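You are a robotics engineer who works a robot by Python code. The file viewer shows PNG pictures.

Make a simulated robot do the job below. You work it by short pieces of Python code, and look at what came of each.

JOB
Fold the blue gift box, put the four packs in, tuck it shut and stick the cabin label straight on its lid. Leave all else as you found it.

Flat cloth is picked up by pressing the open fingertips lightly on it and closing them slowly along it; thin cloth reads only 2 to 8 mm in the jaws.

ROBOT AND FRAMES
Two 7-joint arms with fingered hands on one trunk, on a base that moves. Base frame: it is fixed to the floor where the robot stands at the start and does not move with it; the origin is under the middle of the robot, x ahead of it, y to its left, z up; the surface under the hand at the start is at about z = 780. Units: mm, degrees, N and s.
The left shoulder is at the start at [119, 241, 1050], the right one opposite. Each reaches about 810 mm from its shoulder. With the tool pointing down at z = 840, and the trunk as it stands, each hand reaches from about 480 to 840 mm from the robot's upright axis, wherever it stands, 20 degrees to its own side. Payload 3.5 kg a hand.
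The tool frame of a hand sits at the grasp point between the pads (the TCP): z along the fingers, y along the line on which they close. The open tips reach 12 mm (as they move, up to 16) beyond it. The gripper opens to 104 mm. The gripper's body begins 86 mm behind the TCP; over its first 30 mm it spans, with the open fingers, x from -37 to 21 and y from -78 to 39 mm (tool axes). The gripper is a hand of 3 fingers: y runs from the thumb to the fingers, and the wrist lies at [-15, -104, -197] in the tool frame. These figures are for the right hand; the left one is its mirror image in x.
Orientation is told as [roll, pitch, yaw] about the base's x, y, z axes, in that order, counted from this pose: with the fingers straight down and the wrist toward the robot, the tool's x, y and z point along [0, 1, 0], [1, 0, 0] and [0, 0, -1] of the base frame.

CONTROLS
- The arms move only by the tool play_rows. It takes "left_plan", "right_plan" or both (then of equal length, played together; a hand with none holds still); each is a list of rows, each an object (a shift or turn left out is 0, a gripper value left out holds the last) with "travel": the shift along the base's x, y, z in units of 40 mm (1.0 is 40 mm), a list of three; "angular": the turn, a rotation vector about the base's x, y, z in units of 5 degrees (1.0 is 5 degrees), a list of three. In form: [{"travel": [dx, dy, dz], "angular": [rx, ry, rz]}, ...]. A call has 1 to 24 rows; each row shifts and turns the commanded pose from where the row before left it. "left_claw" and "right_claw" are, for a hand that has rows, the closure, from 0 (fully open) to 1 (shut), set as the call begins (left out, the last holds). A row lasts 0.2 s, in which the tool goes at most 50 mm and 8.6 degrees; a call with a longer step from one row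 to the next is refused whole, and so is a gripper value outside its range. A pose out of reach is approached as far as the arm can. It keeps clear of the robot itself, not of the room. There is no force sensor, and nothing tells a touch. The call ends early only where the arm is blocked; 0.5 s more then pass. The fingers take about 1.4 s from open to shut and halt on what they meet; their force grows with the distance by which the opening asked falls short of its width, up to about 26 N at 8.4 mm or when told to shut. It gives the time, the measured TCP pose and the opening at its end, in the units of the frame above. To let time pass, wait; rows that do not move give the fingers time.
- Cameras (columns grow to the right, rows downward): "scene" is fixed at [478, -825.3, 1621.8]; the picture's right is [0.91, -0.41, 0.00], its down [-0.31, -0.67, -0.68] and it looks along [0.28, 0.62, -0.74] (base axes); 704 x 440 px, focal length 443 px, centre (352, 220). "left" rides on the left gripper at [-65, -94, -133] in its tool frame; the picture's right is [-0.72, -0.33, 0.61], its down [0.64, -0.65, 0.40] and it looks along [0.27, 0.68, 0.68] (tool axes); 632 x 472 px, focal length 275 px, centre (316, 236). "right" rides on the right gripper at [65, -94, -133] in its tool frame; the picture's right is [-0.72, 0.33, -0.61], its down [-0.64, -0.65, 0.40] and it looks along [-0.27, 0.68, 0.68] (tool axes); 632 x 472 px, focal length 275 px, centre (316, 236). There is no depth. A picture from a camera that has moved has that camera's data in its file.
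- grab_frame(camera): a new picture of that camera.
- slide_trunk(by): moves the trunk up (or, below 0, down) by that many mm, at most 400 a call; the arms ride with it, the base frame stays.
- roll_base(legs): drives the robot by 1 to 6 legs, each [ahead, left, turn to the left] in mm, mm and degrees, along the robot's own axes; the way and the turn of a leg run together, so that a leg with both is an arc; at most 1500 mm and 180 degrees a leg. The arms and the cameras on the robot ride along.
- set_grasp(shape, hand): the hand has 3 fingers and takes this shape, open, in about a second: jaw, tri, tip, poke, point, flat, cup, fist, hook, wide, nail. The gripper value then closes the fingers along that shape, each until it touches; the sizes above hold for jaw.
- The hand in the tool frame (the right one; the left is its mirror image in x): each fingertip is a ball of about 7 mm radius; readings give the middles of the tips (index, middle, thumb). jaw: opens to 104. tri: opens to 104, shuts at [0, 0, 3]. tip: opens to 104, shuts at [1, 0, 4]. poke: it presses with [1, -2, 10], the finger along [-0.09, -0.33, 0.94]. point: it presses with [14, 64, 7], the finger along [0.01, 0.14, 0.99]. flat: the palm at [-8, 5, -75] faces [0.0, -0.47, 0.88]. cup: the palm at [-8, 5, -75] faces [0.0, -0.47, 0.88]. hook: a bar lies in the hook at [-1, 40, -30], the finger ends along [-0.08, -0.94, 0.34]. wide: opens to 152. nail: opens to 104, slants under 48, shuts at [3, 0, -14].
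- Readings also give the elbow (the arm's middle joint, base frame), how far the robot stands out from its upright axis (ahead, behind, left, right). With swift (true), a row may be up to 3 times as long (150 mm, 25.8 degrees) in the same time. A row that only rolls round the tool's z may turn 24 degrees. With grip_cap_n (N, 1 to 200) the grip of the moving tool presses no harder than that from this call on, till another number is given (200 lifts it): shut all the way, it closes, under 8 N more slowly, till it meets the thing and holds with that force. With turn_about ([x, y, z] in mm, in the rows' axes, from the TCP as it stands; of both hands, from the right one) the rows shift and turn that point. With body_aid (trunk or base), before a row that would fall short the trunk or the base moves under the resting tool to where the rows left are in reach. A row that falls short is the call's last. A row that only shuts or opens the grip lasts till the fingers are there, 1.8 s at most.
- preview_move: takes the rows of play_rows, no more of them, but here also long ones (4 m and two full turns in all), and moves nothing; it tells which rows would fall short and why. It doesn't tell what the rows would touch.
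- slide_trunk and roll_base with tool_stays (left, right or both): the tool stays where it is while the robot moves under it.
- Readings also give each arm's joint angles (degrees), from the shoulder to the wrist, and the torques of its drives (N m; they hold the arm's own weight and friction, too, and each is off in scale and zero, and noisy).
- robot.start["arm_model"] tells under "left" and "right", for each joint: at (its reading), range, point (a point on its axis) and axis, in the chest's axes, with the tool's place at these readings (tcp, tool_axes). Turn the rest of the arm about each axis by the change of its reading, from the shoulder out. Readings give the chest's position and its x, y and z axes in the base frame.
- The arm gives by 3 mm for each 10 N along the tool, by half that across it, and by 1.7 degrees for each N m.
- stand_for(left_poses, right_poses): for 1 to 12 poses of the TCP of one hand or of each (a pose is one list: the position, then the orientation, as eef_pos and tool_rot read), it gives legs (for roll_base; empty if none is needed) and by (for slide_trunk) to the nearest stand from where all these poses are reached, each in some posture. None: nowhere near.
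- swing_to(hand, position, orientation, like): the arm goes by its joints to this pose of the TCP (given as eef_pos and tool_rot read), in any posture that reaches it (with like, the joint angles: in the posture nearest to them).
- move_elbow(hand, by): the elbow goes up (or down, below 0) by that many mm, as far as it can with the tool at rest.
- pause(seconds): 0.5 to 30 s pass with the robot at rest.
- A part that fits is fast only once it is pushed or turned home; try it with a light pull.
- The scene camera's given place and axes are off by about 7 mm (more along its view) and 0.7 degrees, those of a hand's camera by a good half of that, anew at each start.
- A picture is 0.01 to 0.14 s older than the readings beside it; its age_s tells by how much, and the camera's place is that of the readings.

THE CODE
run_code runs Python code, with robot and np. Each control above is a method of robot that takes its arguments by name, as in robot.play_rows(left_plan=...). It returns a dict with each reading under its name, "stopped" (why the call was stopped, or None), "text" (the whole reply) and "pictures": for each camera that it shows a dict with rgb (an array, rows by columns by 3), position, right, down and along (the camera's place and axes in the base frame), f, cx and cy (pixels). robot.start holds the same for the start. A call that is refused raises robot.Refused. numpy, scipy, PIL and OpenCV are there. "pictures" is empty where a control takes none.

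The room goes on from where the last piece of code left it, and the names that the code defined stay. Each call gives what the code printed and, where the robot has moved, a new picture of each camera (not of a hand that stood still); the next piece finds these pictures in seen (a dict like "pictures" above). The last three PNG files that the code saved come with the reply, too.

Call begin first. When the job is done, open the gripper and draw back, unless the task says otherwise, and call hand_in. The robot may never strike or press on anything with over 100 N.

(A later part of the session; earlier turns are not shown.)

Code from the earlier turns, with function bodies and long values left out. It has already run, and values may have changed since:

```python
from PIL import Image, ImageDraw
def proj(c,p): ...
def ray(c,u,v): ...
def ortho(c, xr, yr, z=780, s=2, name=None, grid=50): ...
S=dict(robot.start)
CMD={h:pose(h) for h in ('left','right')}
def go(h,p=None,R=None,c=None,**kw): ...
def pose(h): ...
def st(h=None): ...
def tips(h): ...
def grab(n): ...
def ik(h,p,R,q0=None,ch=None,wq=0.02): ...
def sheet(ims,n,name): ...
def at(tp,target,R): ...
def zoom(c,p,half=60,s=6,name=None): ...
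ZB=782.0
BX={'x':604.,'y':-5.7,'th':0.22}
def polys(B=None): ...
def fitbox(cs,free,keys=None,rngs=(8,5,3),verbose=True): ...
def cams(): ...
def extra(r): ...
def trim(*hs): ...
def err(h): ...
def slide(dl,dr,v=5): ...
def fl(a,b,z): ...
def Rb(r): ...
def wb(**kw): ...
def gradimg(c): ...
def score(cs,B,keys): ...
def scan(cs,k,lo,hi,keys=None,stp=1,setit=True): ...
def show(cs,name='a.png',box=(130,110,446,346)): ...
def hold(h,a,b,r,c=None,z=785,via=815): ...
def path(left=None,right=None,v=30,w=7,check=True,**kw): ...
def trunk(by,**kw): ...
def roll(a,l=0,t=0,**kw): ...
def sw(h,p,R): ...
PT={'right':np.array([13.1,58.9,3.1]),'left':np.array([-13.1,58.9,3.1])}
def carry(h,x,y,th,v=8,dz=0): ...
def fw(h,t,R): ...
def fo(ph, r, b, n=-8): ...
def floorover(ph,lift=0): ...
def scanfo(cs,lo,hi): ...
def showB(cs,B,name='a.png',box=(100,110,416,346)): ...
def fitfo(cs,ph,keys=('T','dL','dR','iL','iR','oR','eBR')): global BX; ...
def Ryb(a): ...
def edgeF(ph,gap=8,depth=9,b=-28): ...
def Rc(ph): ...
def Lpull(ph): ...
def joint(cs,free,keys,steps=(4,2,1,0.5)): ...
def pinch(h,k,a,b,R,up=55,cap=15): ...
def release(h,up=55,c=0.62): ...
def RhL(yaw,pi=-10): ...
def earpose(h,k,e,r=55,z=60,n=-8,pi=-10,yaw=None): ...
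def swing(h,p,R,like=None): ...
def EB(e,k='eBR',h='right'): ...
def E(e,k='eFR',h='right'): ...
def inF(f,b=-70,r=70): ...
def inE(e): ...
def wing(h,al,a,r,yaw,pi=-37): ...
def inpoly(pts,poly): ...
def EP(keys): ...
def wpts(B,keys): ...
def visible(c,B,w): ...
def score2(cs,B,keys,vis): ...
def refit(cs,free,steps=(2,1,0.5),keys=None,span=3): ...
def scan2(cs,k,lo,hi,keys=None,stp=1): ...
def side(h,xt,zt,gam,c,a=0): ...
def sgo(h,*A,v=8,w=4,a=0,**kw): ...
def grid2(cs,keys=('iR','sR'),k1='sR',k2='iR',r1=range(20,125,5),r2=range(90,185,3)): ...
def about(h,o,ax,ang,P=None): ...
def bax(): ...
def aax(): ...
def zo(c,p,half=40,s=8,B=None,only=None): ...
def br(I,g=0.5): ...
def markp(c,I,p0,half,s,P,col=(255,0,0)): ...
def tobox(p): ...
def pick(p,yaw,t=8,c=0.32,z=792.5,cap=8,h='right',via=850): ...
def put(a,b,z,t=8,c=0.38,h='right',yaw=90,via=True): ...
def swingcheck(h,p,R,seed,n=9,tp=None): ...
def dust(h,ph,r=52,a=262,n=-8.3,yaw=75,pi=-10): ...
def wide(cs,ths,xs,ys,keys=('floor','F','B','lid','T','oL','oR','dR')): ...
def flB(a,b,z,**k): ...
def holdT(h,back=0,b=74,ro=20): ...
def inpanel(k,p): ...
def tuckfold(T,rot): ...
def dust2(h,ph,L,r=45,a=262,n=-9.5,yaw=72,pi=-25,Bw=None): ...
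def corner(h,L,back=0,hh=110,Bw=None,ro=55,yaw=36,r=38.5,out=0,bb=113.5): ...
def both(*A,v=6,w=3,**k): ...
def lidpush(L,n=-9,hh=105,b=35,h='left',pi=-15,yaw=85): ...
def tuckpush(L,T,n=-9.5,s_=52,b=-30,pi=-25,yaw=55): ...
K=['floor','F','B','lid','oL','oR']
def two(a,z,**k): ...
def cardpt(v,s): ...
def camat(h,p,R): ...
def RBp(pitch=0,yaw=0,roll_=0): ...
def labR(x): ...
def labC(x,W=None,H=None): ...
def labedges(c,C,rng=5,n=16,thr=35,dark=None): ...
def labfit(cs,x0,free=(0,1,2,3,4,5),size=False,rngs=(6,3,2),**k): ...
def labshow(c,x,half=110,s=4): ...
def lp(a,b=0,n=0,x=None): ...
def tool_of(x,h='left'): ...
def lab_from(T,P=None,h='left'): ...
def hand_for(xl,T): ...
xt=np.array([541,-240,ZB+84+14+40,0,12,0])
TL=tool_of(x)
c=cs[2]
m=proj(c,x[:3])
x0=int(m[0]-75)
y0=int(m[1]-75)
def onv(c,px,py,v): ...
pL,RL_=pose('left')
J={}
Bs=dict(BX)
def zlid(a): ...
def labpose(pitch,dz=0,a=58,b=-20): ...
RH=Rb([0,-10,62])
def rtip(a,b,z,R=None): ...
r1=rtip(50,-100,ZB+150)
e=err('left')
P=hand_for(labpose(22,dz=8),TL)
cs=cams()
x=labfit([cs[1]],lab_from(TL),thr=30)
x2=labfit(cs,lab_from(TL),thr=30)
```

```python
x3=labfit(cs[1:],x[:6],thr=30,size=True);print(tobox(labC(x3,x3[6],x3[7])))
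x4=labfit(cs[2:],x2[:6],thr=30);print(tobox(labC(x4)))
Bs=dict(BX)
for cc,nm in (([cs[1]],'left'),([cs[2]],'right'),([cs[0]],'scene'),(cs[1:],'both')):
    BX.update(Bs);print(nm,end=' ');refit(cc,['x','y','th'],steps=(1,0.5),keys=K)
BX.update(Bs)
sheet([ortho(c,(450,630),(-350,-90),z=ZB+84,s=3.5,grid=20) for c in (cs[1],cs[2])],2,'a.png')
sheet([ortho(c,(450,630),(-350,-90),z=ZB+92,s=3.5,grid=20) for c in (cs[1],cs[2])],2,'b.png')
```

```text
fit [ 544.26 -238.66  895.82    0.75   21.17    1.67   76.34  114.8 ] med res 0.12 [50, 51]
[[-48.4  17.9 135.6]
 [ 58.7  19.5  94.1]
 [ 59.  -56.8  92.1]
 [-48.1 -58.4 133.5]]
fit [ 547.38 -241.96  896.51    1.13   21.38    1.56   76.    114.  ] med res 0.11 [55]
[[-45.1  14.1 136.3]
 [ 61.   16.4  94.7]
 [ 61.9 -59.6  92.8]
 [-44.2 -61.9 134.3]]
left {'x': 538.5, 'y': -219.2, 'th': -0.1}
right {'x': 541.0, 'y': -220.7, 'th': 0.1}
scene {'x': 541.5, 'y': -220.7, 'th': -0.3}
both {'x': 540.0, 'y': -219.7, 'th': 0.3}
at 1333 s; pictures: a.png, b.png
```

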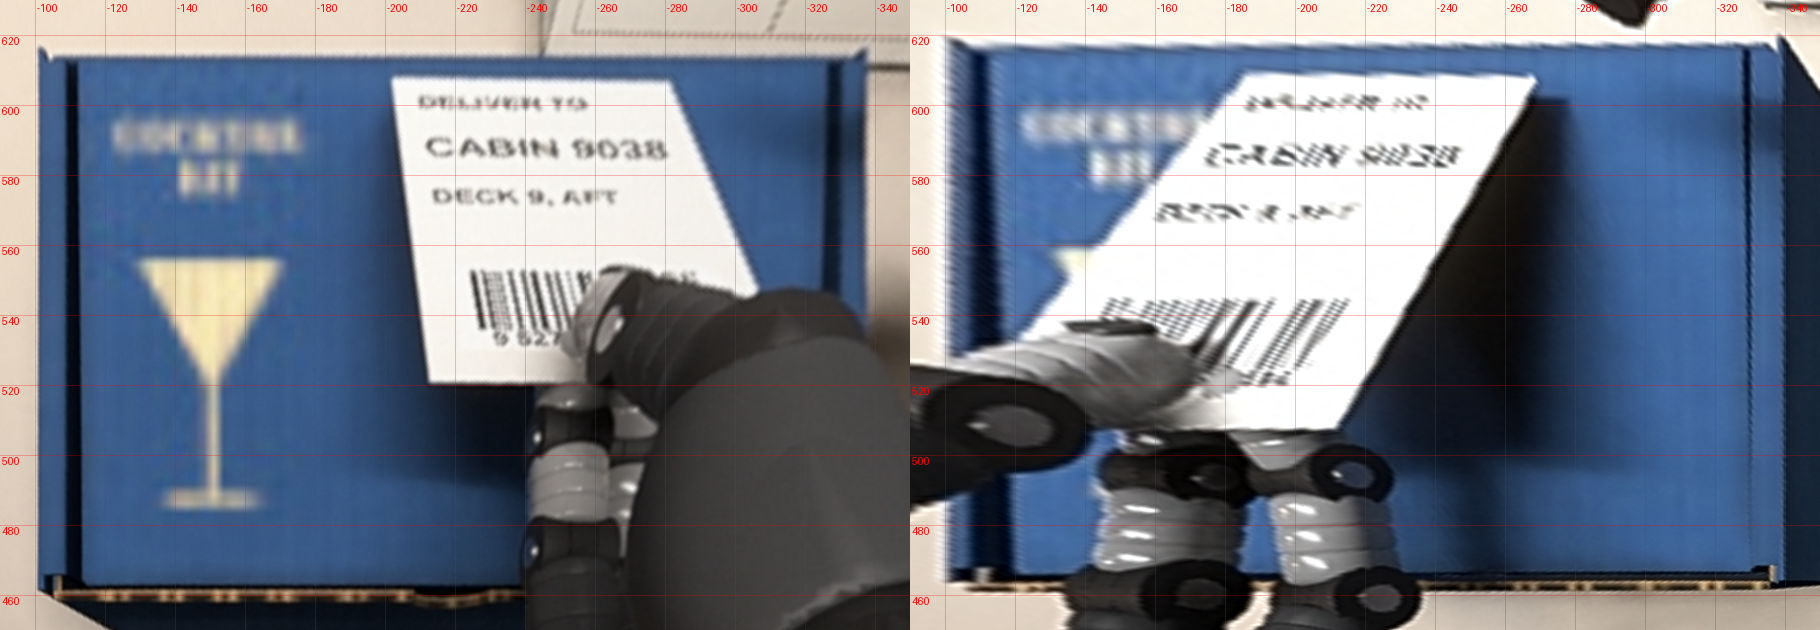

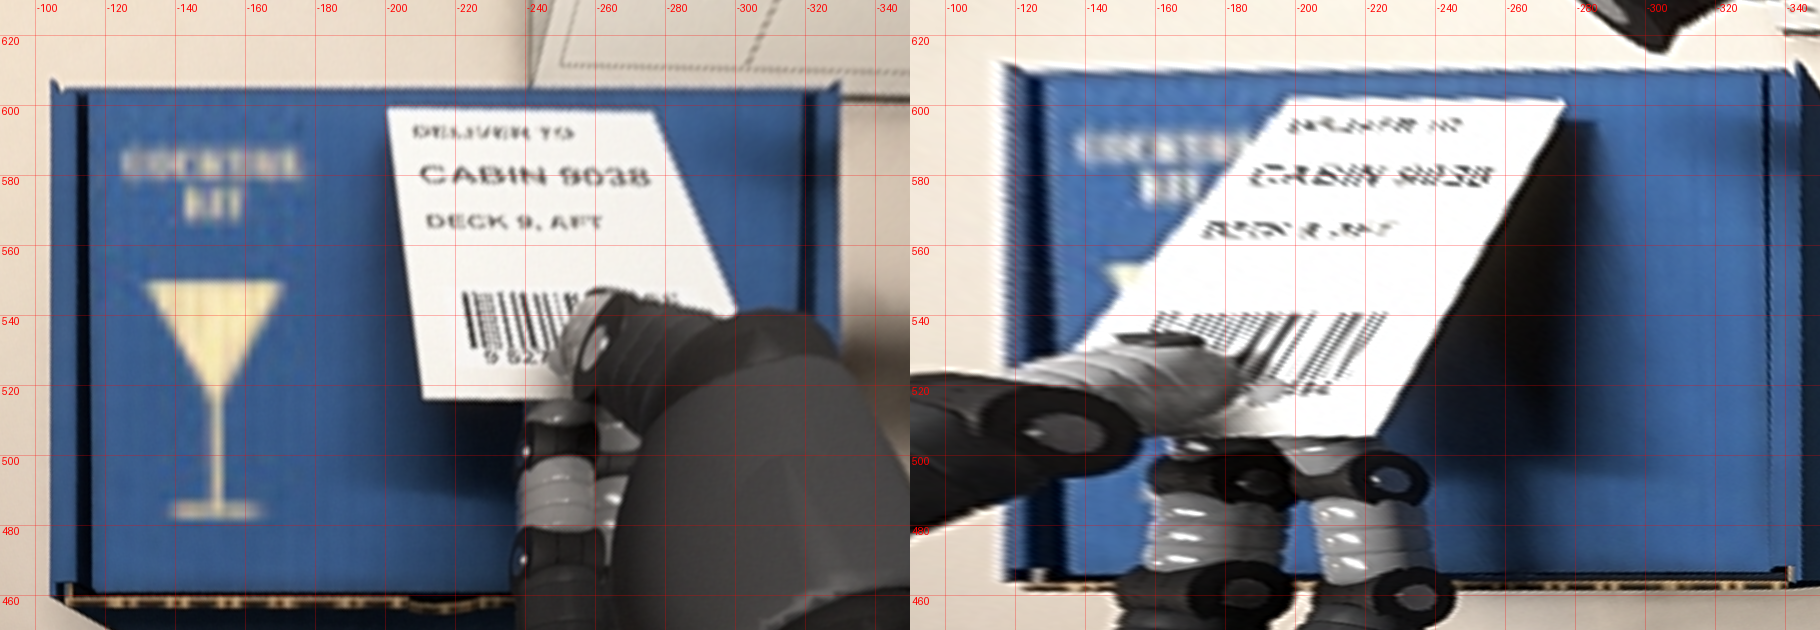

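```python
TL=tool_of(x)
def setlab(xt,v=2,w=1):
    P=hand_for(xt,TL);p,R=pose('left');pc,Rc=CMD['left']
    go('left',pc+(P[0]-p),P[1]@R.T@Rc,v=v,w=w)
def lpz(pitch,dz,a=55.8,b=-19.5,yaw=-0.2,roll=-0.2):
    e=flB(a,b,zlid(a)+dz);R=labR([0,0,0,yaw,pitch,roll]);return np.array(list(e-R@[57,0,0])+[yaw,pitch,roll])
setlab(lpz(22,4))
cs=cams()
x=labfit([cs[1]],lab_from(TL),thr=30);print(tobox(labC(x)))
x4=labfit(cs[2:],lab_from(TL)+[3,-3,1,0,0,0],thr=30);print(tobox(labC(x4)))
sheet([ortho(c,(450,630),(-350,-90),z=ZB+84,s=3.5,grid=20) for c in (cs[1],cs[2])],2,'a.png')
Image.fromarray(cs[2]['rgb']).crop((60,40,340,280)).resize((1120,960),Image.LANCZOS).save('b.png')
```

```text
fit [ 541.97 -238.59  891.1    -0.11   22.05   -0.1    76.    114.  ] med res 0.01 [50]
[[-49.8  18.6 130.4]
 [ 55.8  18.6  87.6]
 [ 55.9 -57.4  87.8]
 [-49.8 -57.4 130.6]]
fit [ 544.7  -242.2   891.53    0.48   22.52    0.5    76.    114.  ] med res 0.08 [53]
[[-47.2  14.5 131.7]
 [ 58.1  15.5  88. ]
 [ 58.6 -60.5  87.4]
 [-46.7 -61.5 131.1]]
at 1334 s; pictures: scene, left, a.png, b.png
```

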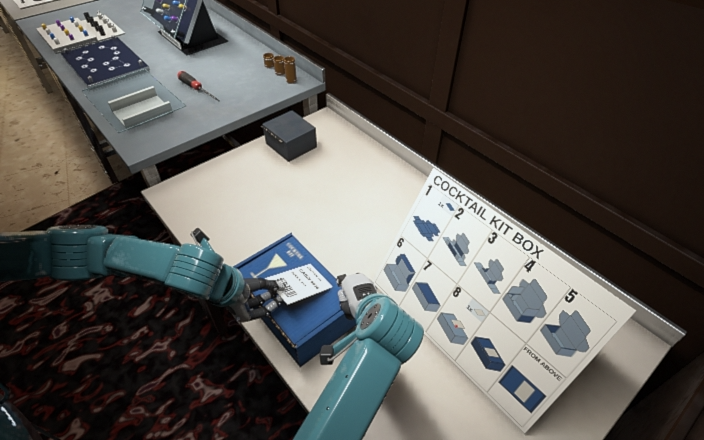

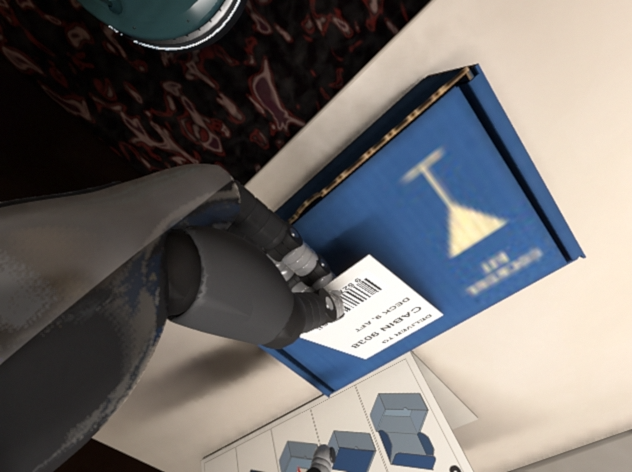

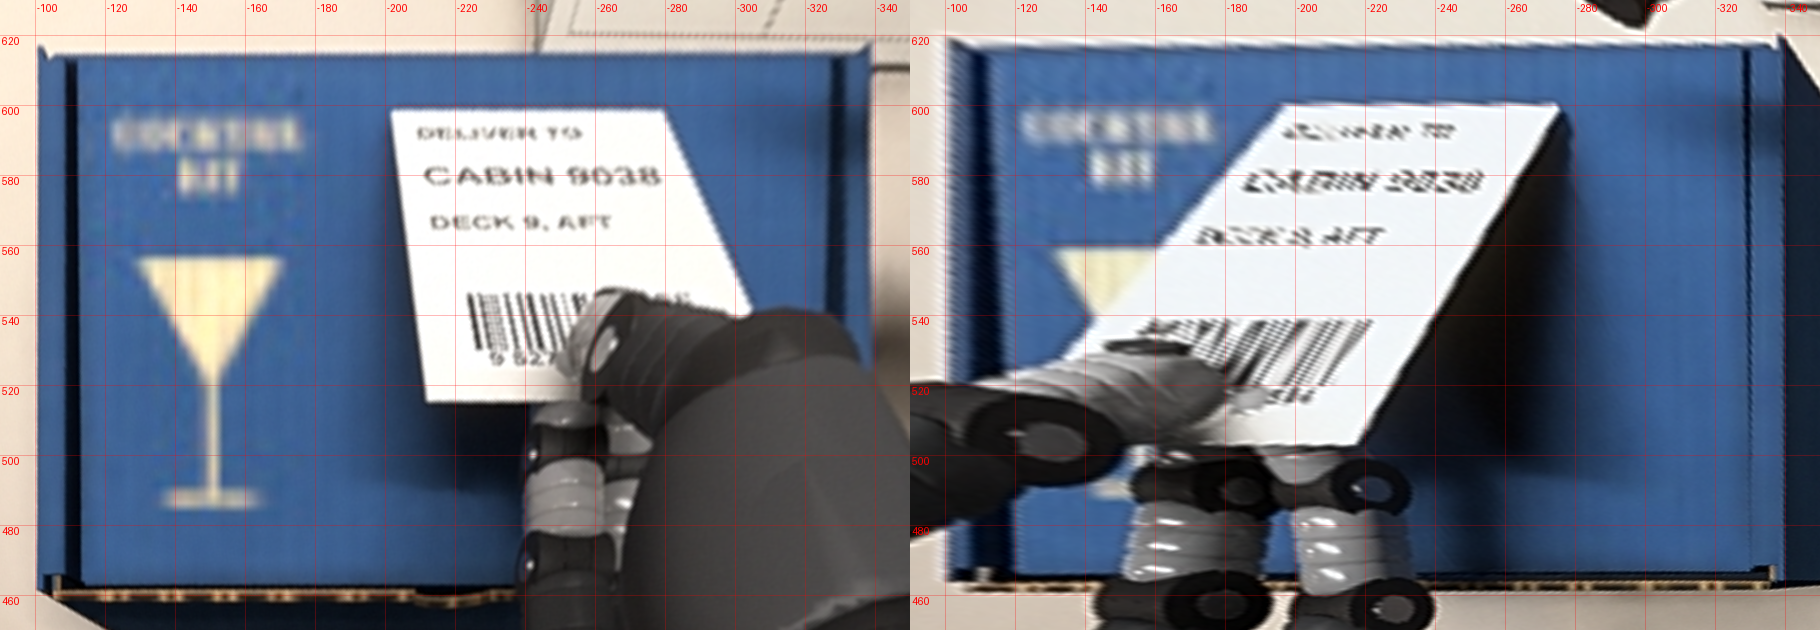

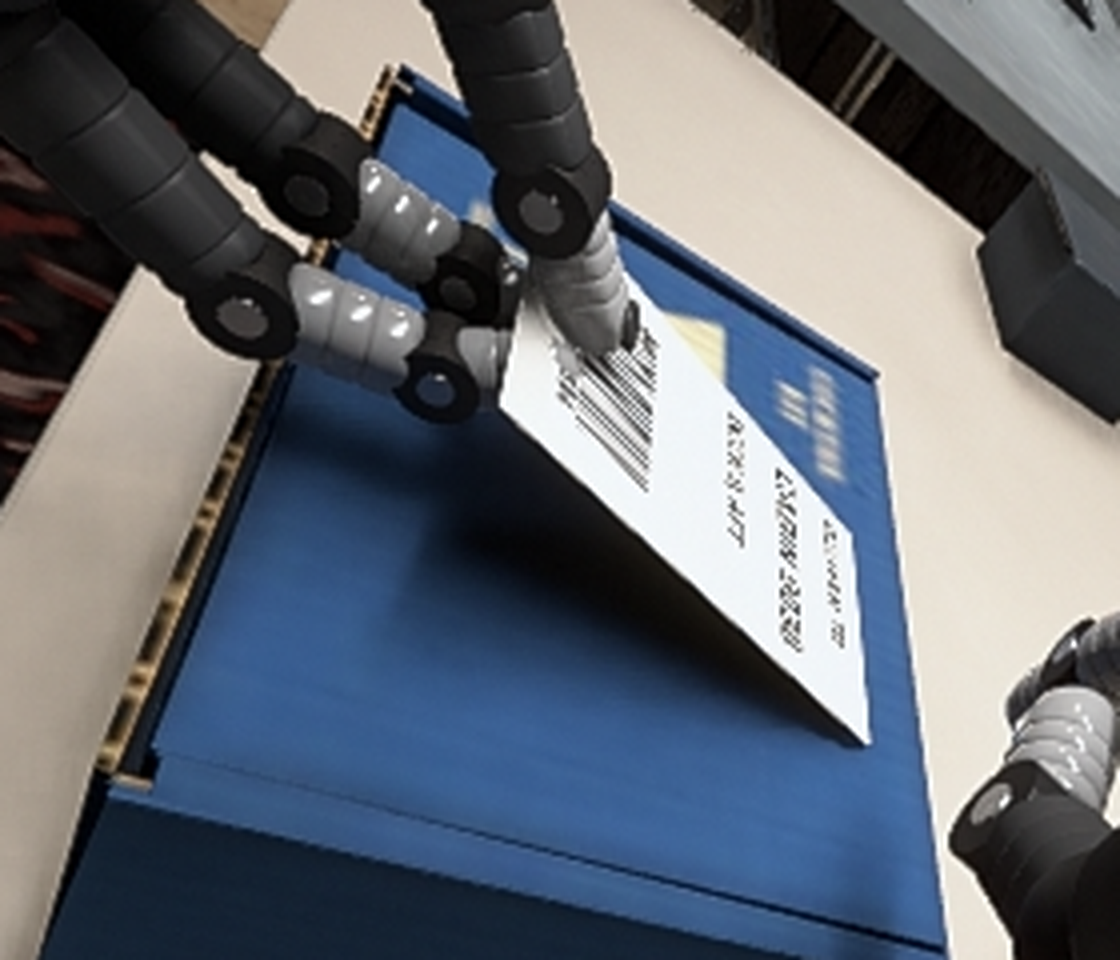

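```python
p,R=CMD['left'];go('left',p+[0,0,-4.5],R,v=1.5)
cs=cams()
x=labfit([cs[1]],lab_from(TL),thr=30);print(tobox(labC(x)))
Image.fromarray(cs[2]['rgb']).crop((60,40,340,280)).resize((1120,960),Image.LANCZOS).save('b.png')
go('right',*rtip(52,-20,ZB+130),v=15)
go('right',*rtip(52,-20,ZB+102),v=8)
print(err('right'),tobox(tips('right')),tobox(tips('left')))
cs=cams()
sheet([zoom(cs[1],flB(50,-20,ZB+88),75,6),zoom(cs[2],flB(50,-20,ZB+88),75,6)],2,'a.png')
```

```text
fit [ 542.39 -236.95  888.35   -0.02   20.97   -0.14   76.    114.  ] med res 0.02 [50]
[[-49.9  20.2 126.7]
 [ 56.6  20.3  85.9]
 [ 56.7 -55.7  86. ]
 [-49.7 -55.8 126.8]]
[-1.   0.6  0.6] [[ 51.  -17.7 103.6]
 [ 34.2 -99.9 147.5]
 [ 31.2 -48.7 124.3]] [[-36.9 -14.1 116.5]
 [-38.  -29.1 115.9]
 [-33.2 -18.3 125.5]]
at 1337 s; pictures: scene, right, left, b.png, a.png
```

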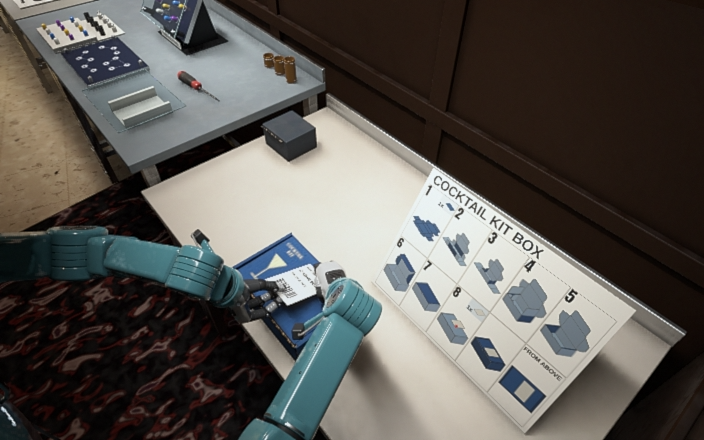

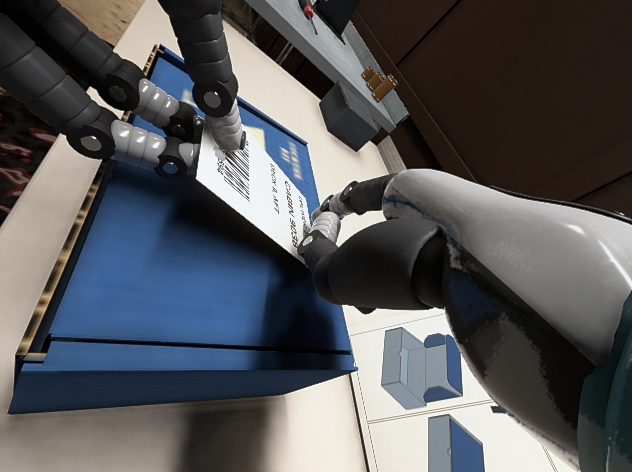

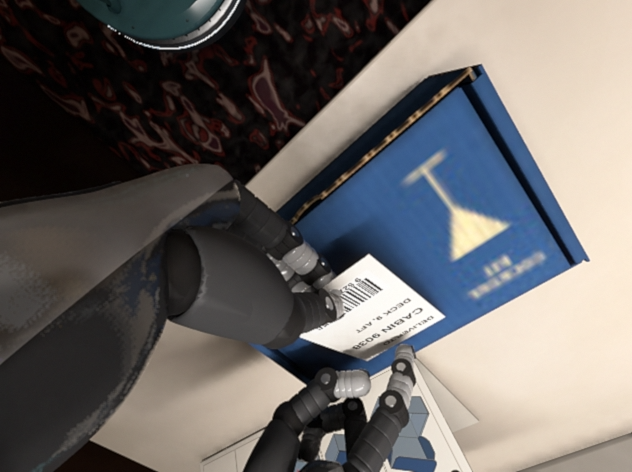

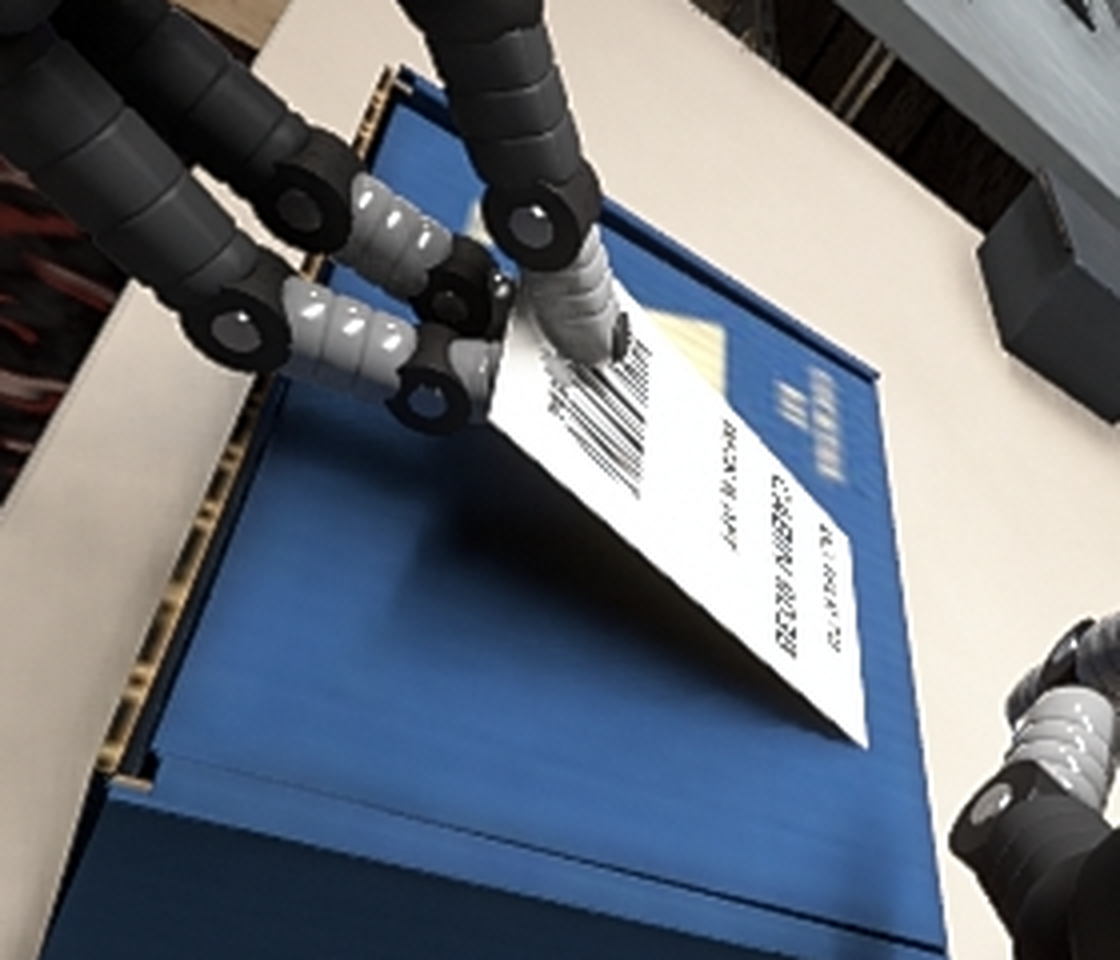

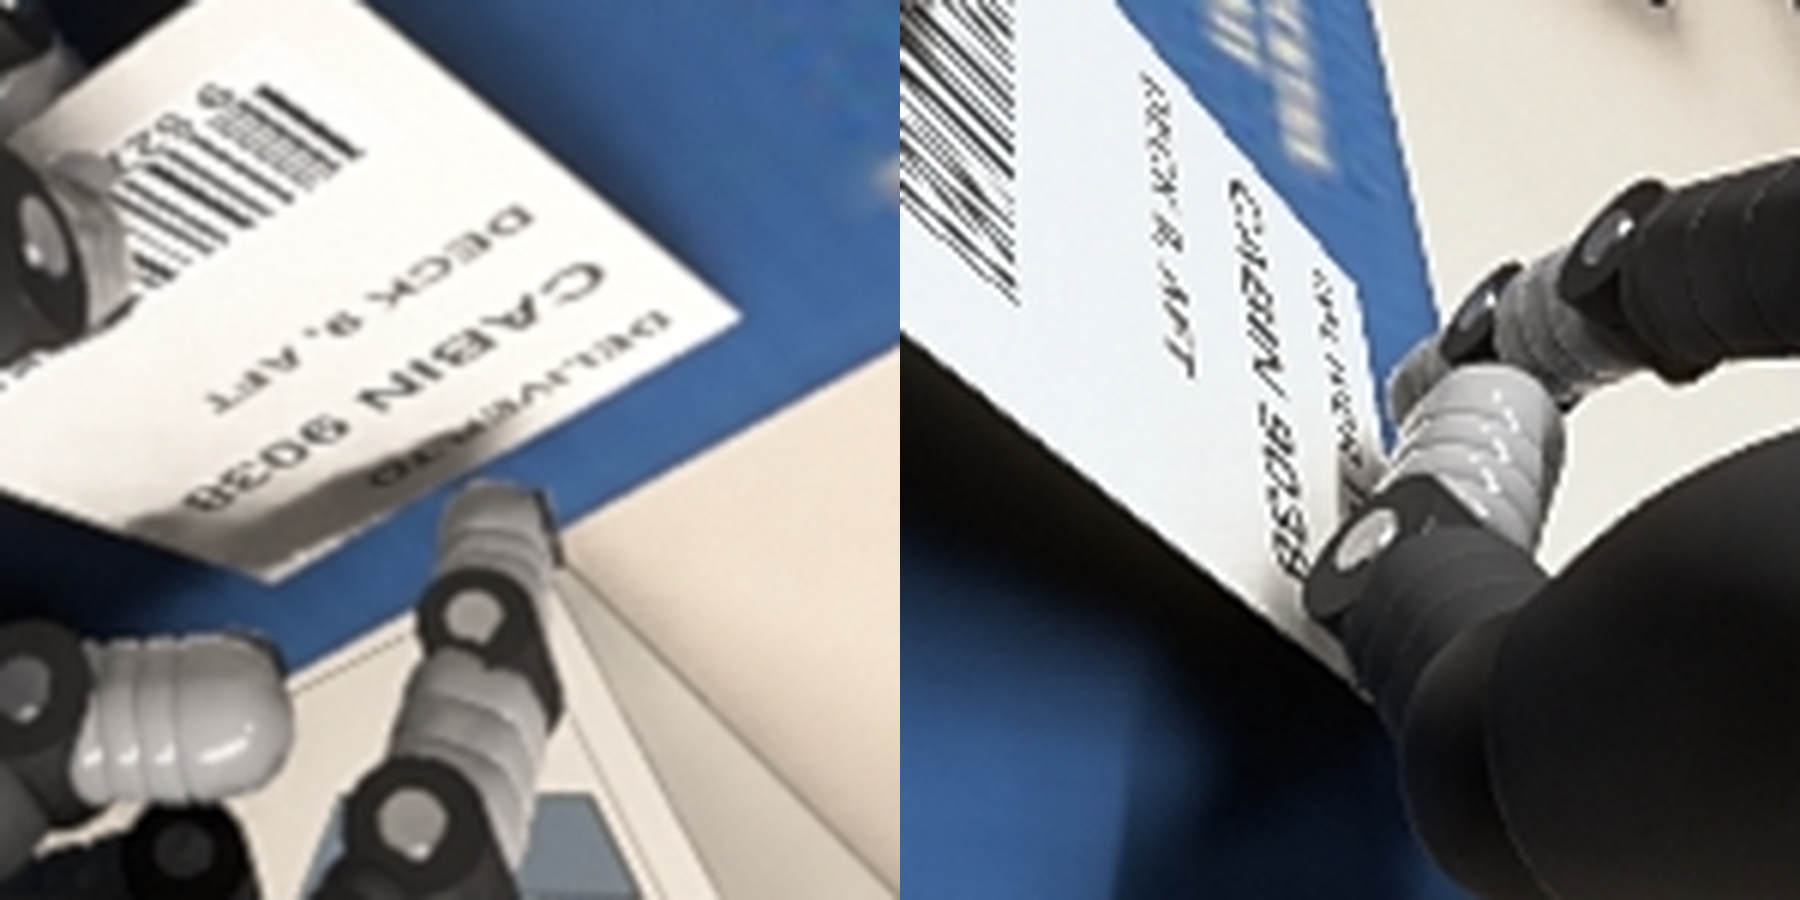

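```python
I0=ortho(cs[1],(450,630),(-350,-90),z=ZB+84,s=3.5,grid=20)
p,R=CMD['right']
for dz in (-4,-6,-7.5):
    go('right',p+[0.5,-1,dz],R,v=2)
    c=grab('left');xx=labfit([c],x[:6],thr=30,rngs=(3,2))
    print(dz,err('right'),tobox(tips('right'))[0],err('left'))
cs=cams()
sheet([I0,ortho(cs[1],(450,630),(-350,-90),z=ZB+84,s=3.5,grid=20)],2,'b.png')
sheet([zoom(cs[1],flB(50,-20,ZB+88),50,9),zoom(cs[2],flB(50,-20,ZB+88),50,9)],2,'a.png')
```

```text
fit [ 542.58 -236.94  888.15    0.35   20.76   -0.03   76.    114.  ] med res 0.05 [47]
-4 [-1.7  0.3  0.4] [ 50.7 -19.1  99.4] [ 0.9 -1.   1.5]
fit [ 542.46 -236.87  888.32    0.39   20.74    0.04   76.    114.  ] med res 0.03 [47]
-6 [-1.5 -1.1 -1. ] [ 51.  -20.5  96. ] [ 0.9 -1.   1.4]
fit [ 542.2  -236.71  888.6     0.43   20.81    0.16   76.    114.  ] med res 0.05 [48]
-7.5 [-1.6  1.   0.1] [ 50.9 -18.4  95.6] [ 0.9 -1.   1.5]
at 1340 s; pictures: scene, right, b.png, a.png
```

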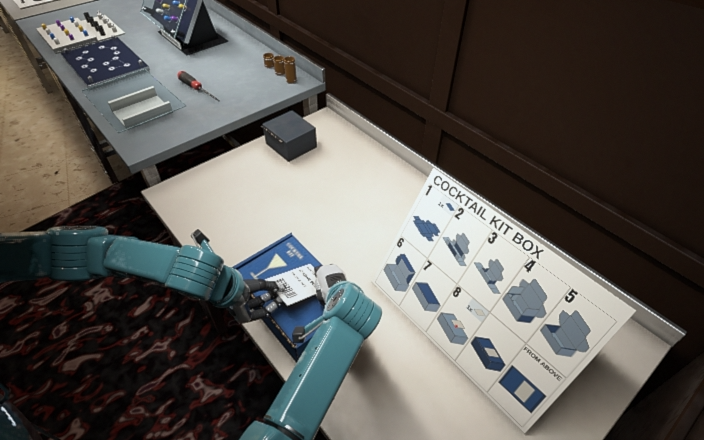

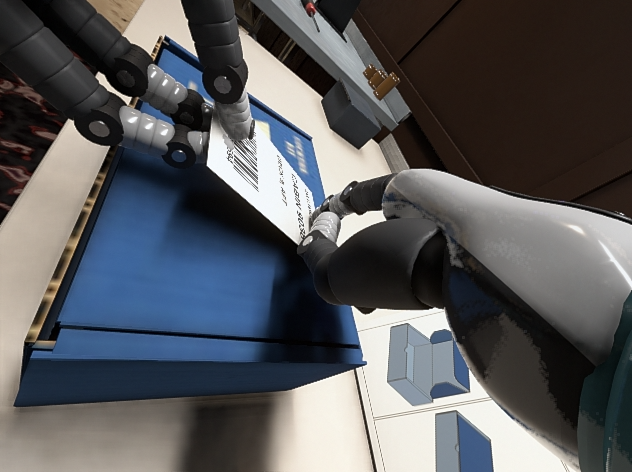

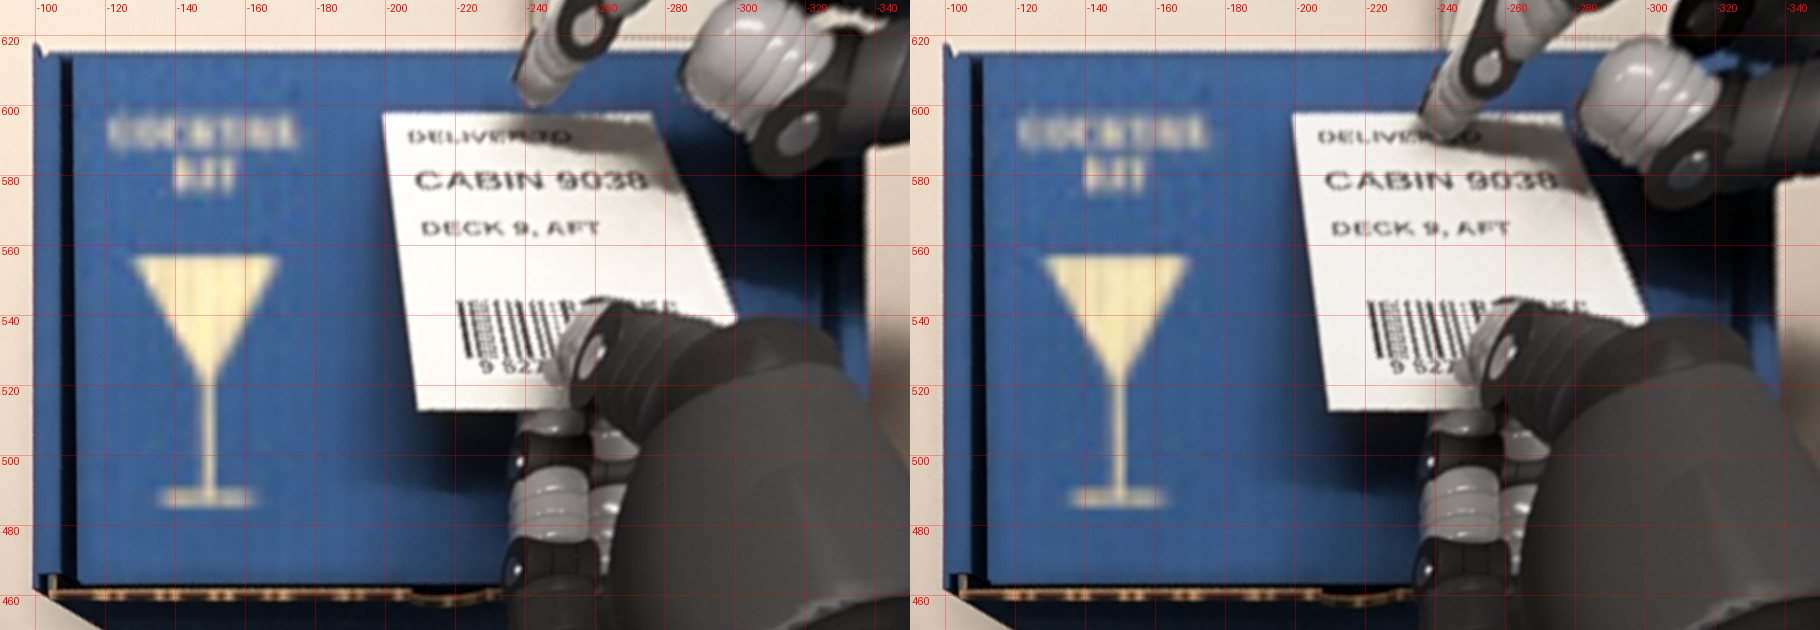

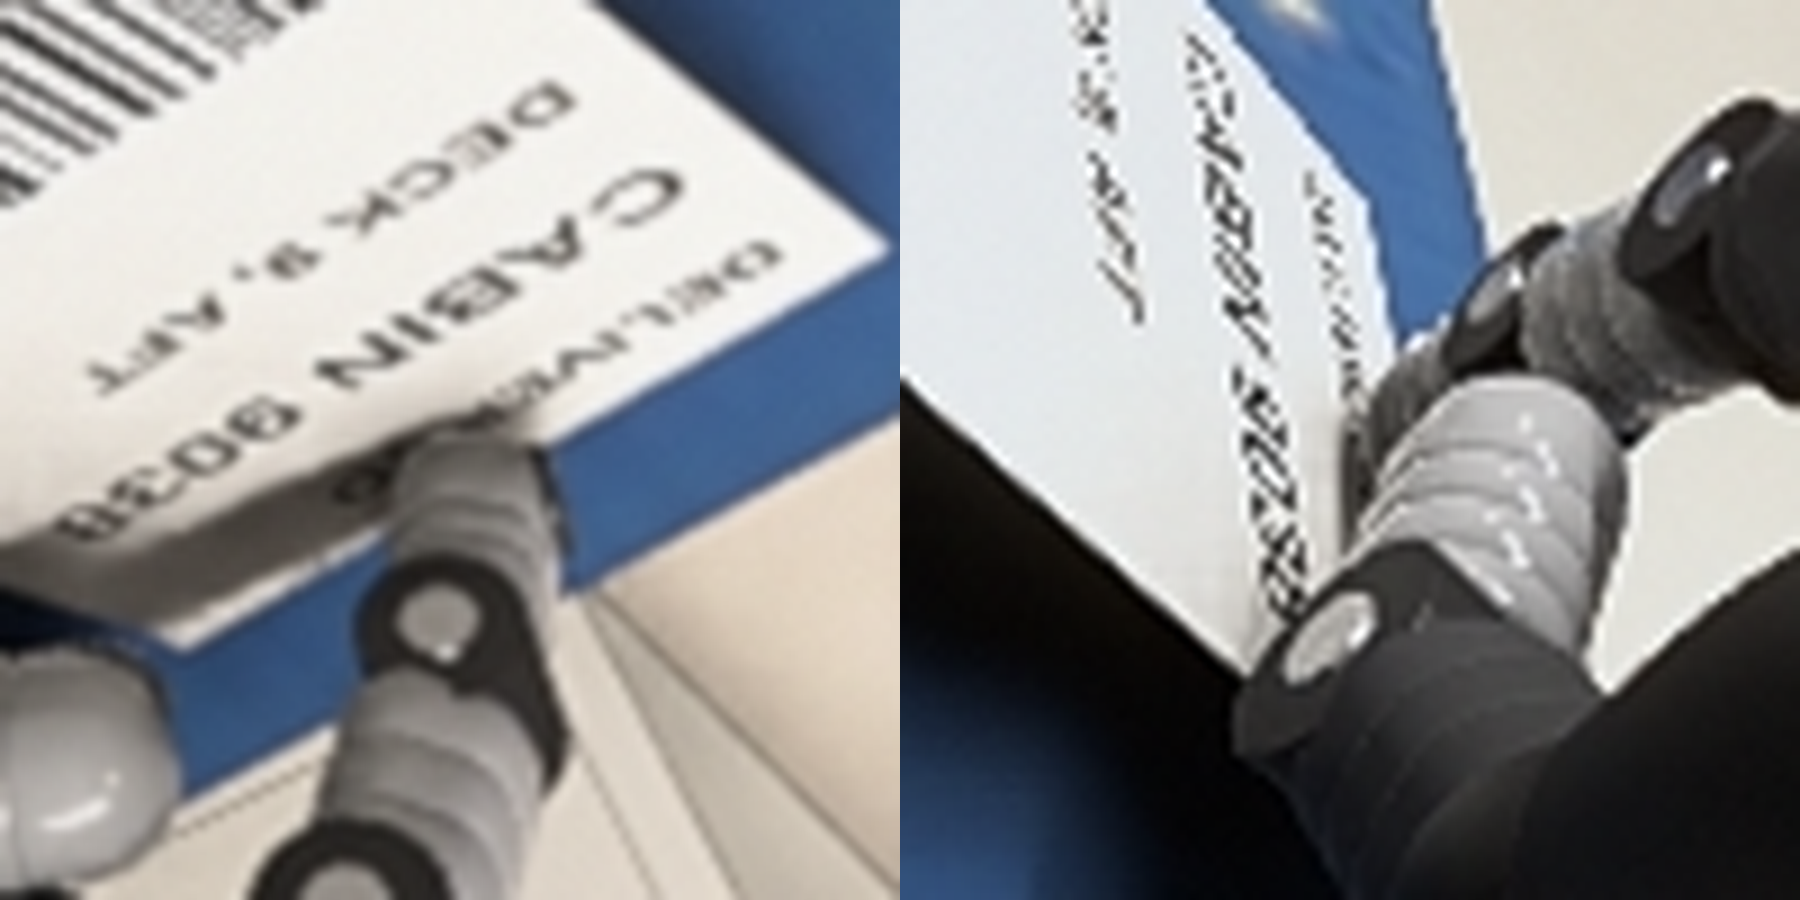

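```python
p,R=CMD['right']
go('right',p+[0.5,0,-2],R,v=2)
print(err('right'),tobox(tips('right'))[0],err('left'))
c=grab('left');xx=labfit([c],x[:6],thr=30,rngs=(3,2));print(tobox(labC(xx)))
ZA=zoom(c,flB(50,-20,ZB+88),50,6)
go('left',c=0.92)
robot.pause(seconds=0.5)
print(err('right'),tobox(tips('right'))[0],tobox(tips('left')),S['left_opening'])
cs=cams()
xx=labfit([cs[1]],x[:6]+[0,0,-2,0,-2,0],thr=30);print(tobox(labC(xx)))
sheet([ZA,labshow(cs[1],xx,100,3),labshow(cs[2],xx,150,2)],3,'a.png')
```

```text
[-2.   0.8  1. ] [ 51.  -18.5  94.5] [ 0.9 -0.9  1.4]
fit [ 542.26 -237.17  888.51   -0.19   20.85   -0.51   76.    114.  ] med res 0.03 [44]
[[-50.   20.1 126.5]
 [ 56.5  20.   85.9]
 [ 56.6 -56.   86.5]
 [-49.9 -55.9 127.1]]
[-1.3  0.3  0.3] [ 51.7 -19.   93.8] [[-41.1 -14.  109.4]
 [-40.4 -30.7 110.6]
 [-31.6 -18.3 131.3]] 6.5
fit [ 541.67 -237.47  886.42   -0.32   18.68   -0.24   76.    114.  ] med res 0.05 [47]
[[-51.2  19.9 122.5]
 [ 56.8  19.5  86. ]
 [ 56.6 -56.5  86.3]
 [-51.4 -56.1 122.8]]
at 1342 s; pictures: scene, left, a.png
```

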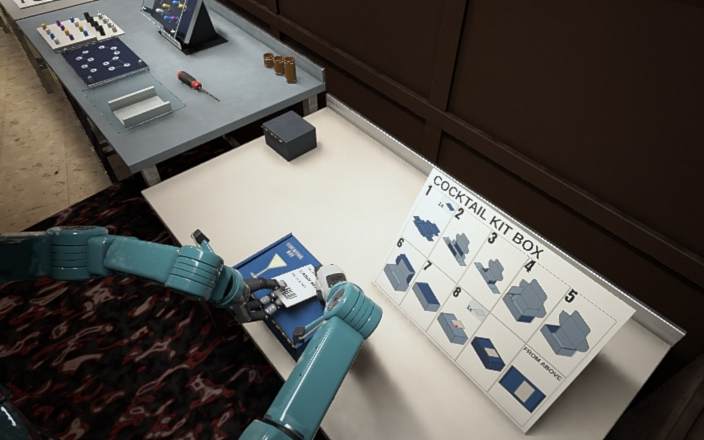

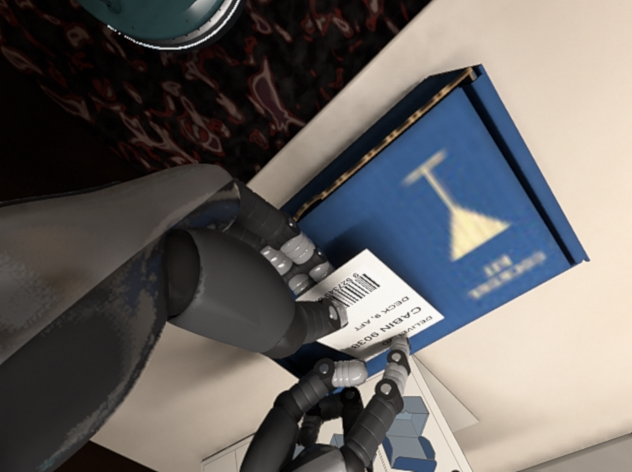

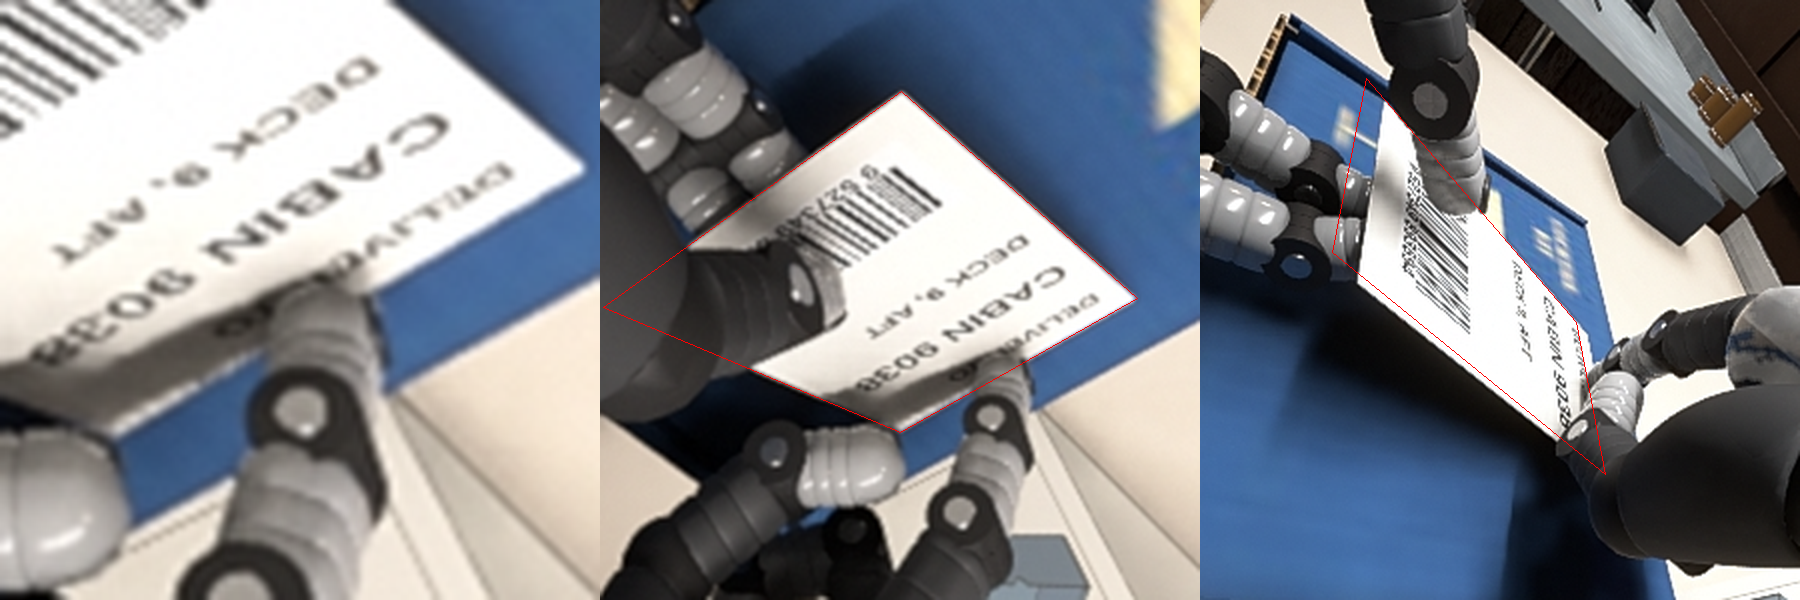

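```python
p,R=CMD['right'];go('right',p+[0,0,-1],R,v=2)
p,R=CMD['left']
go('left',p+[-7,0,0],R,v=1)
cs=cams();xx=labfit([cs[1]],xx[:6],thr=30);print(tobox(labC(xx)),tobox(tips('left')))
sheet([labshow(cs[1],xx,100,3),labshow(cs[2],xx,150,2)],2,'a.png')
```

```text
fit [ 542.54 -237.86  884.05   -0.45   17.09   -0.37   76.    114.  ] med res 0.04 [48]
[[-50.7  19.7 118.6]
 [ 58.2  19.   85.1]
 [ 57.9 -57.   85.5]
 [-51.1 -56.3 119. ]] [[-49.9 -13.5 110.3]
 [-49.3 -30.2 111.5]
 [-40.5 -17.8 132.2]]
at 1344 s; pictures: scene, left, a.png
```

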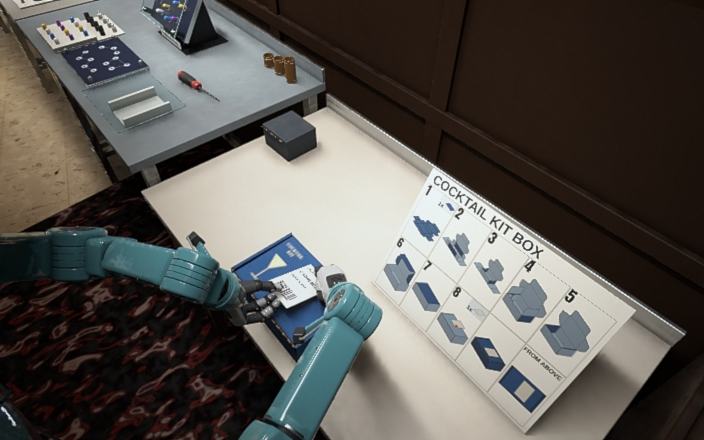

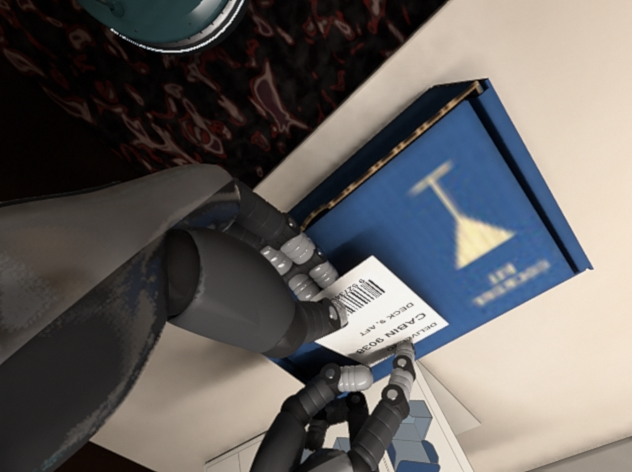

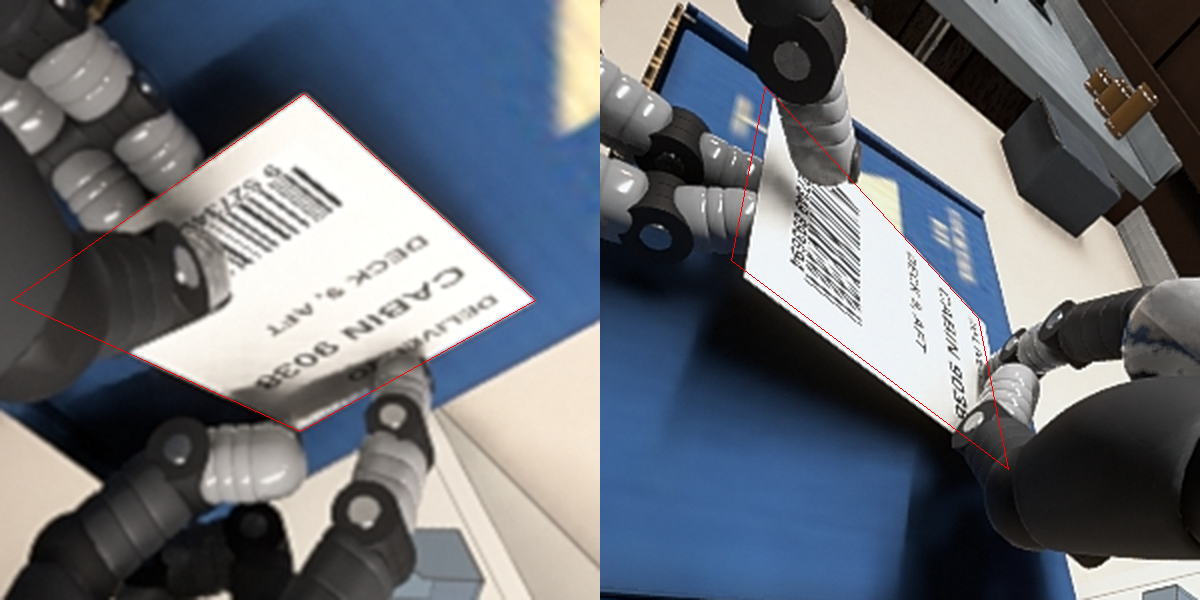

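```python
p,R=CMD['left'];pr,Rr=CMD['right']
path(left=[(p+[-3,0,-6],R),(p+[-10,0,-8],R),(p+[-22,0,-8],R)],right=[(pr+[0,0,-0.4],Rr),(pr+[0,0,-0.8],Rr),(pr+[0,0,-1.0],Rr)],v=1.2)
cs=cams();xx=labfit([cs[1]],[539.5,-238,ZB+83,-0.3,-2,0],thr=30,rngs=(8,5,3,2));print(tobox(labC(xx)),tobox(tips('left')),err('right'),tobox(tips('right'))[0])
sheet([labshow(cs[1],xx,100,3),labshow(cs[2],xx,150,2)],2,'a.png')
sheet([ortho(c,(450,630),(-350,-90),z=ZB+83,s=3.5,grid=20) for c in (cs[1],cs[2])],2,'b.png')
```

```text
fit [ 536.92 -239.84  866.15   -0.08   -1.6    -0.18   76.    114.  ] med res 0.03 [48]
[[-59.   17.3  82.4]
 [ 54.9  17.4  85.6]
 [ 54.9 -58.6  85.9]
 [-59.  -58.7  82.7]] [[-71.7 -12.6 100.1]
 [-71.  -29.4 101.3]
 [-62.2 -16.9 122. ]] [-1.7  1.6 -0.7] [ 50.6 -19.3  90.8]
at 1349 s; pictures: scene, left, a.png, b.png
```

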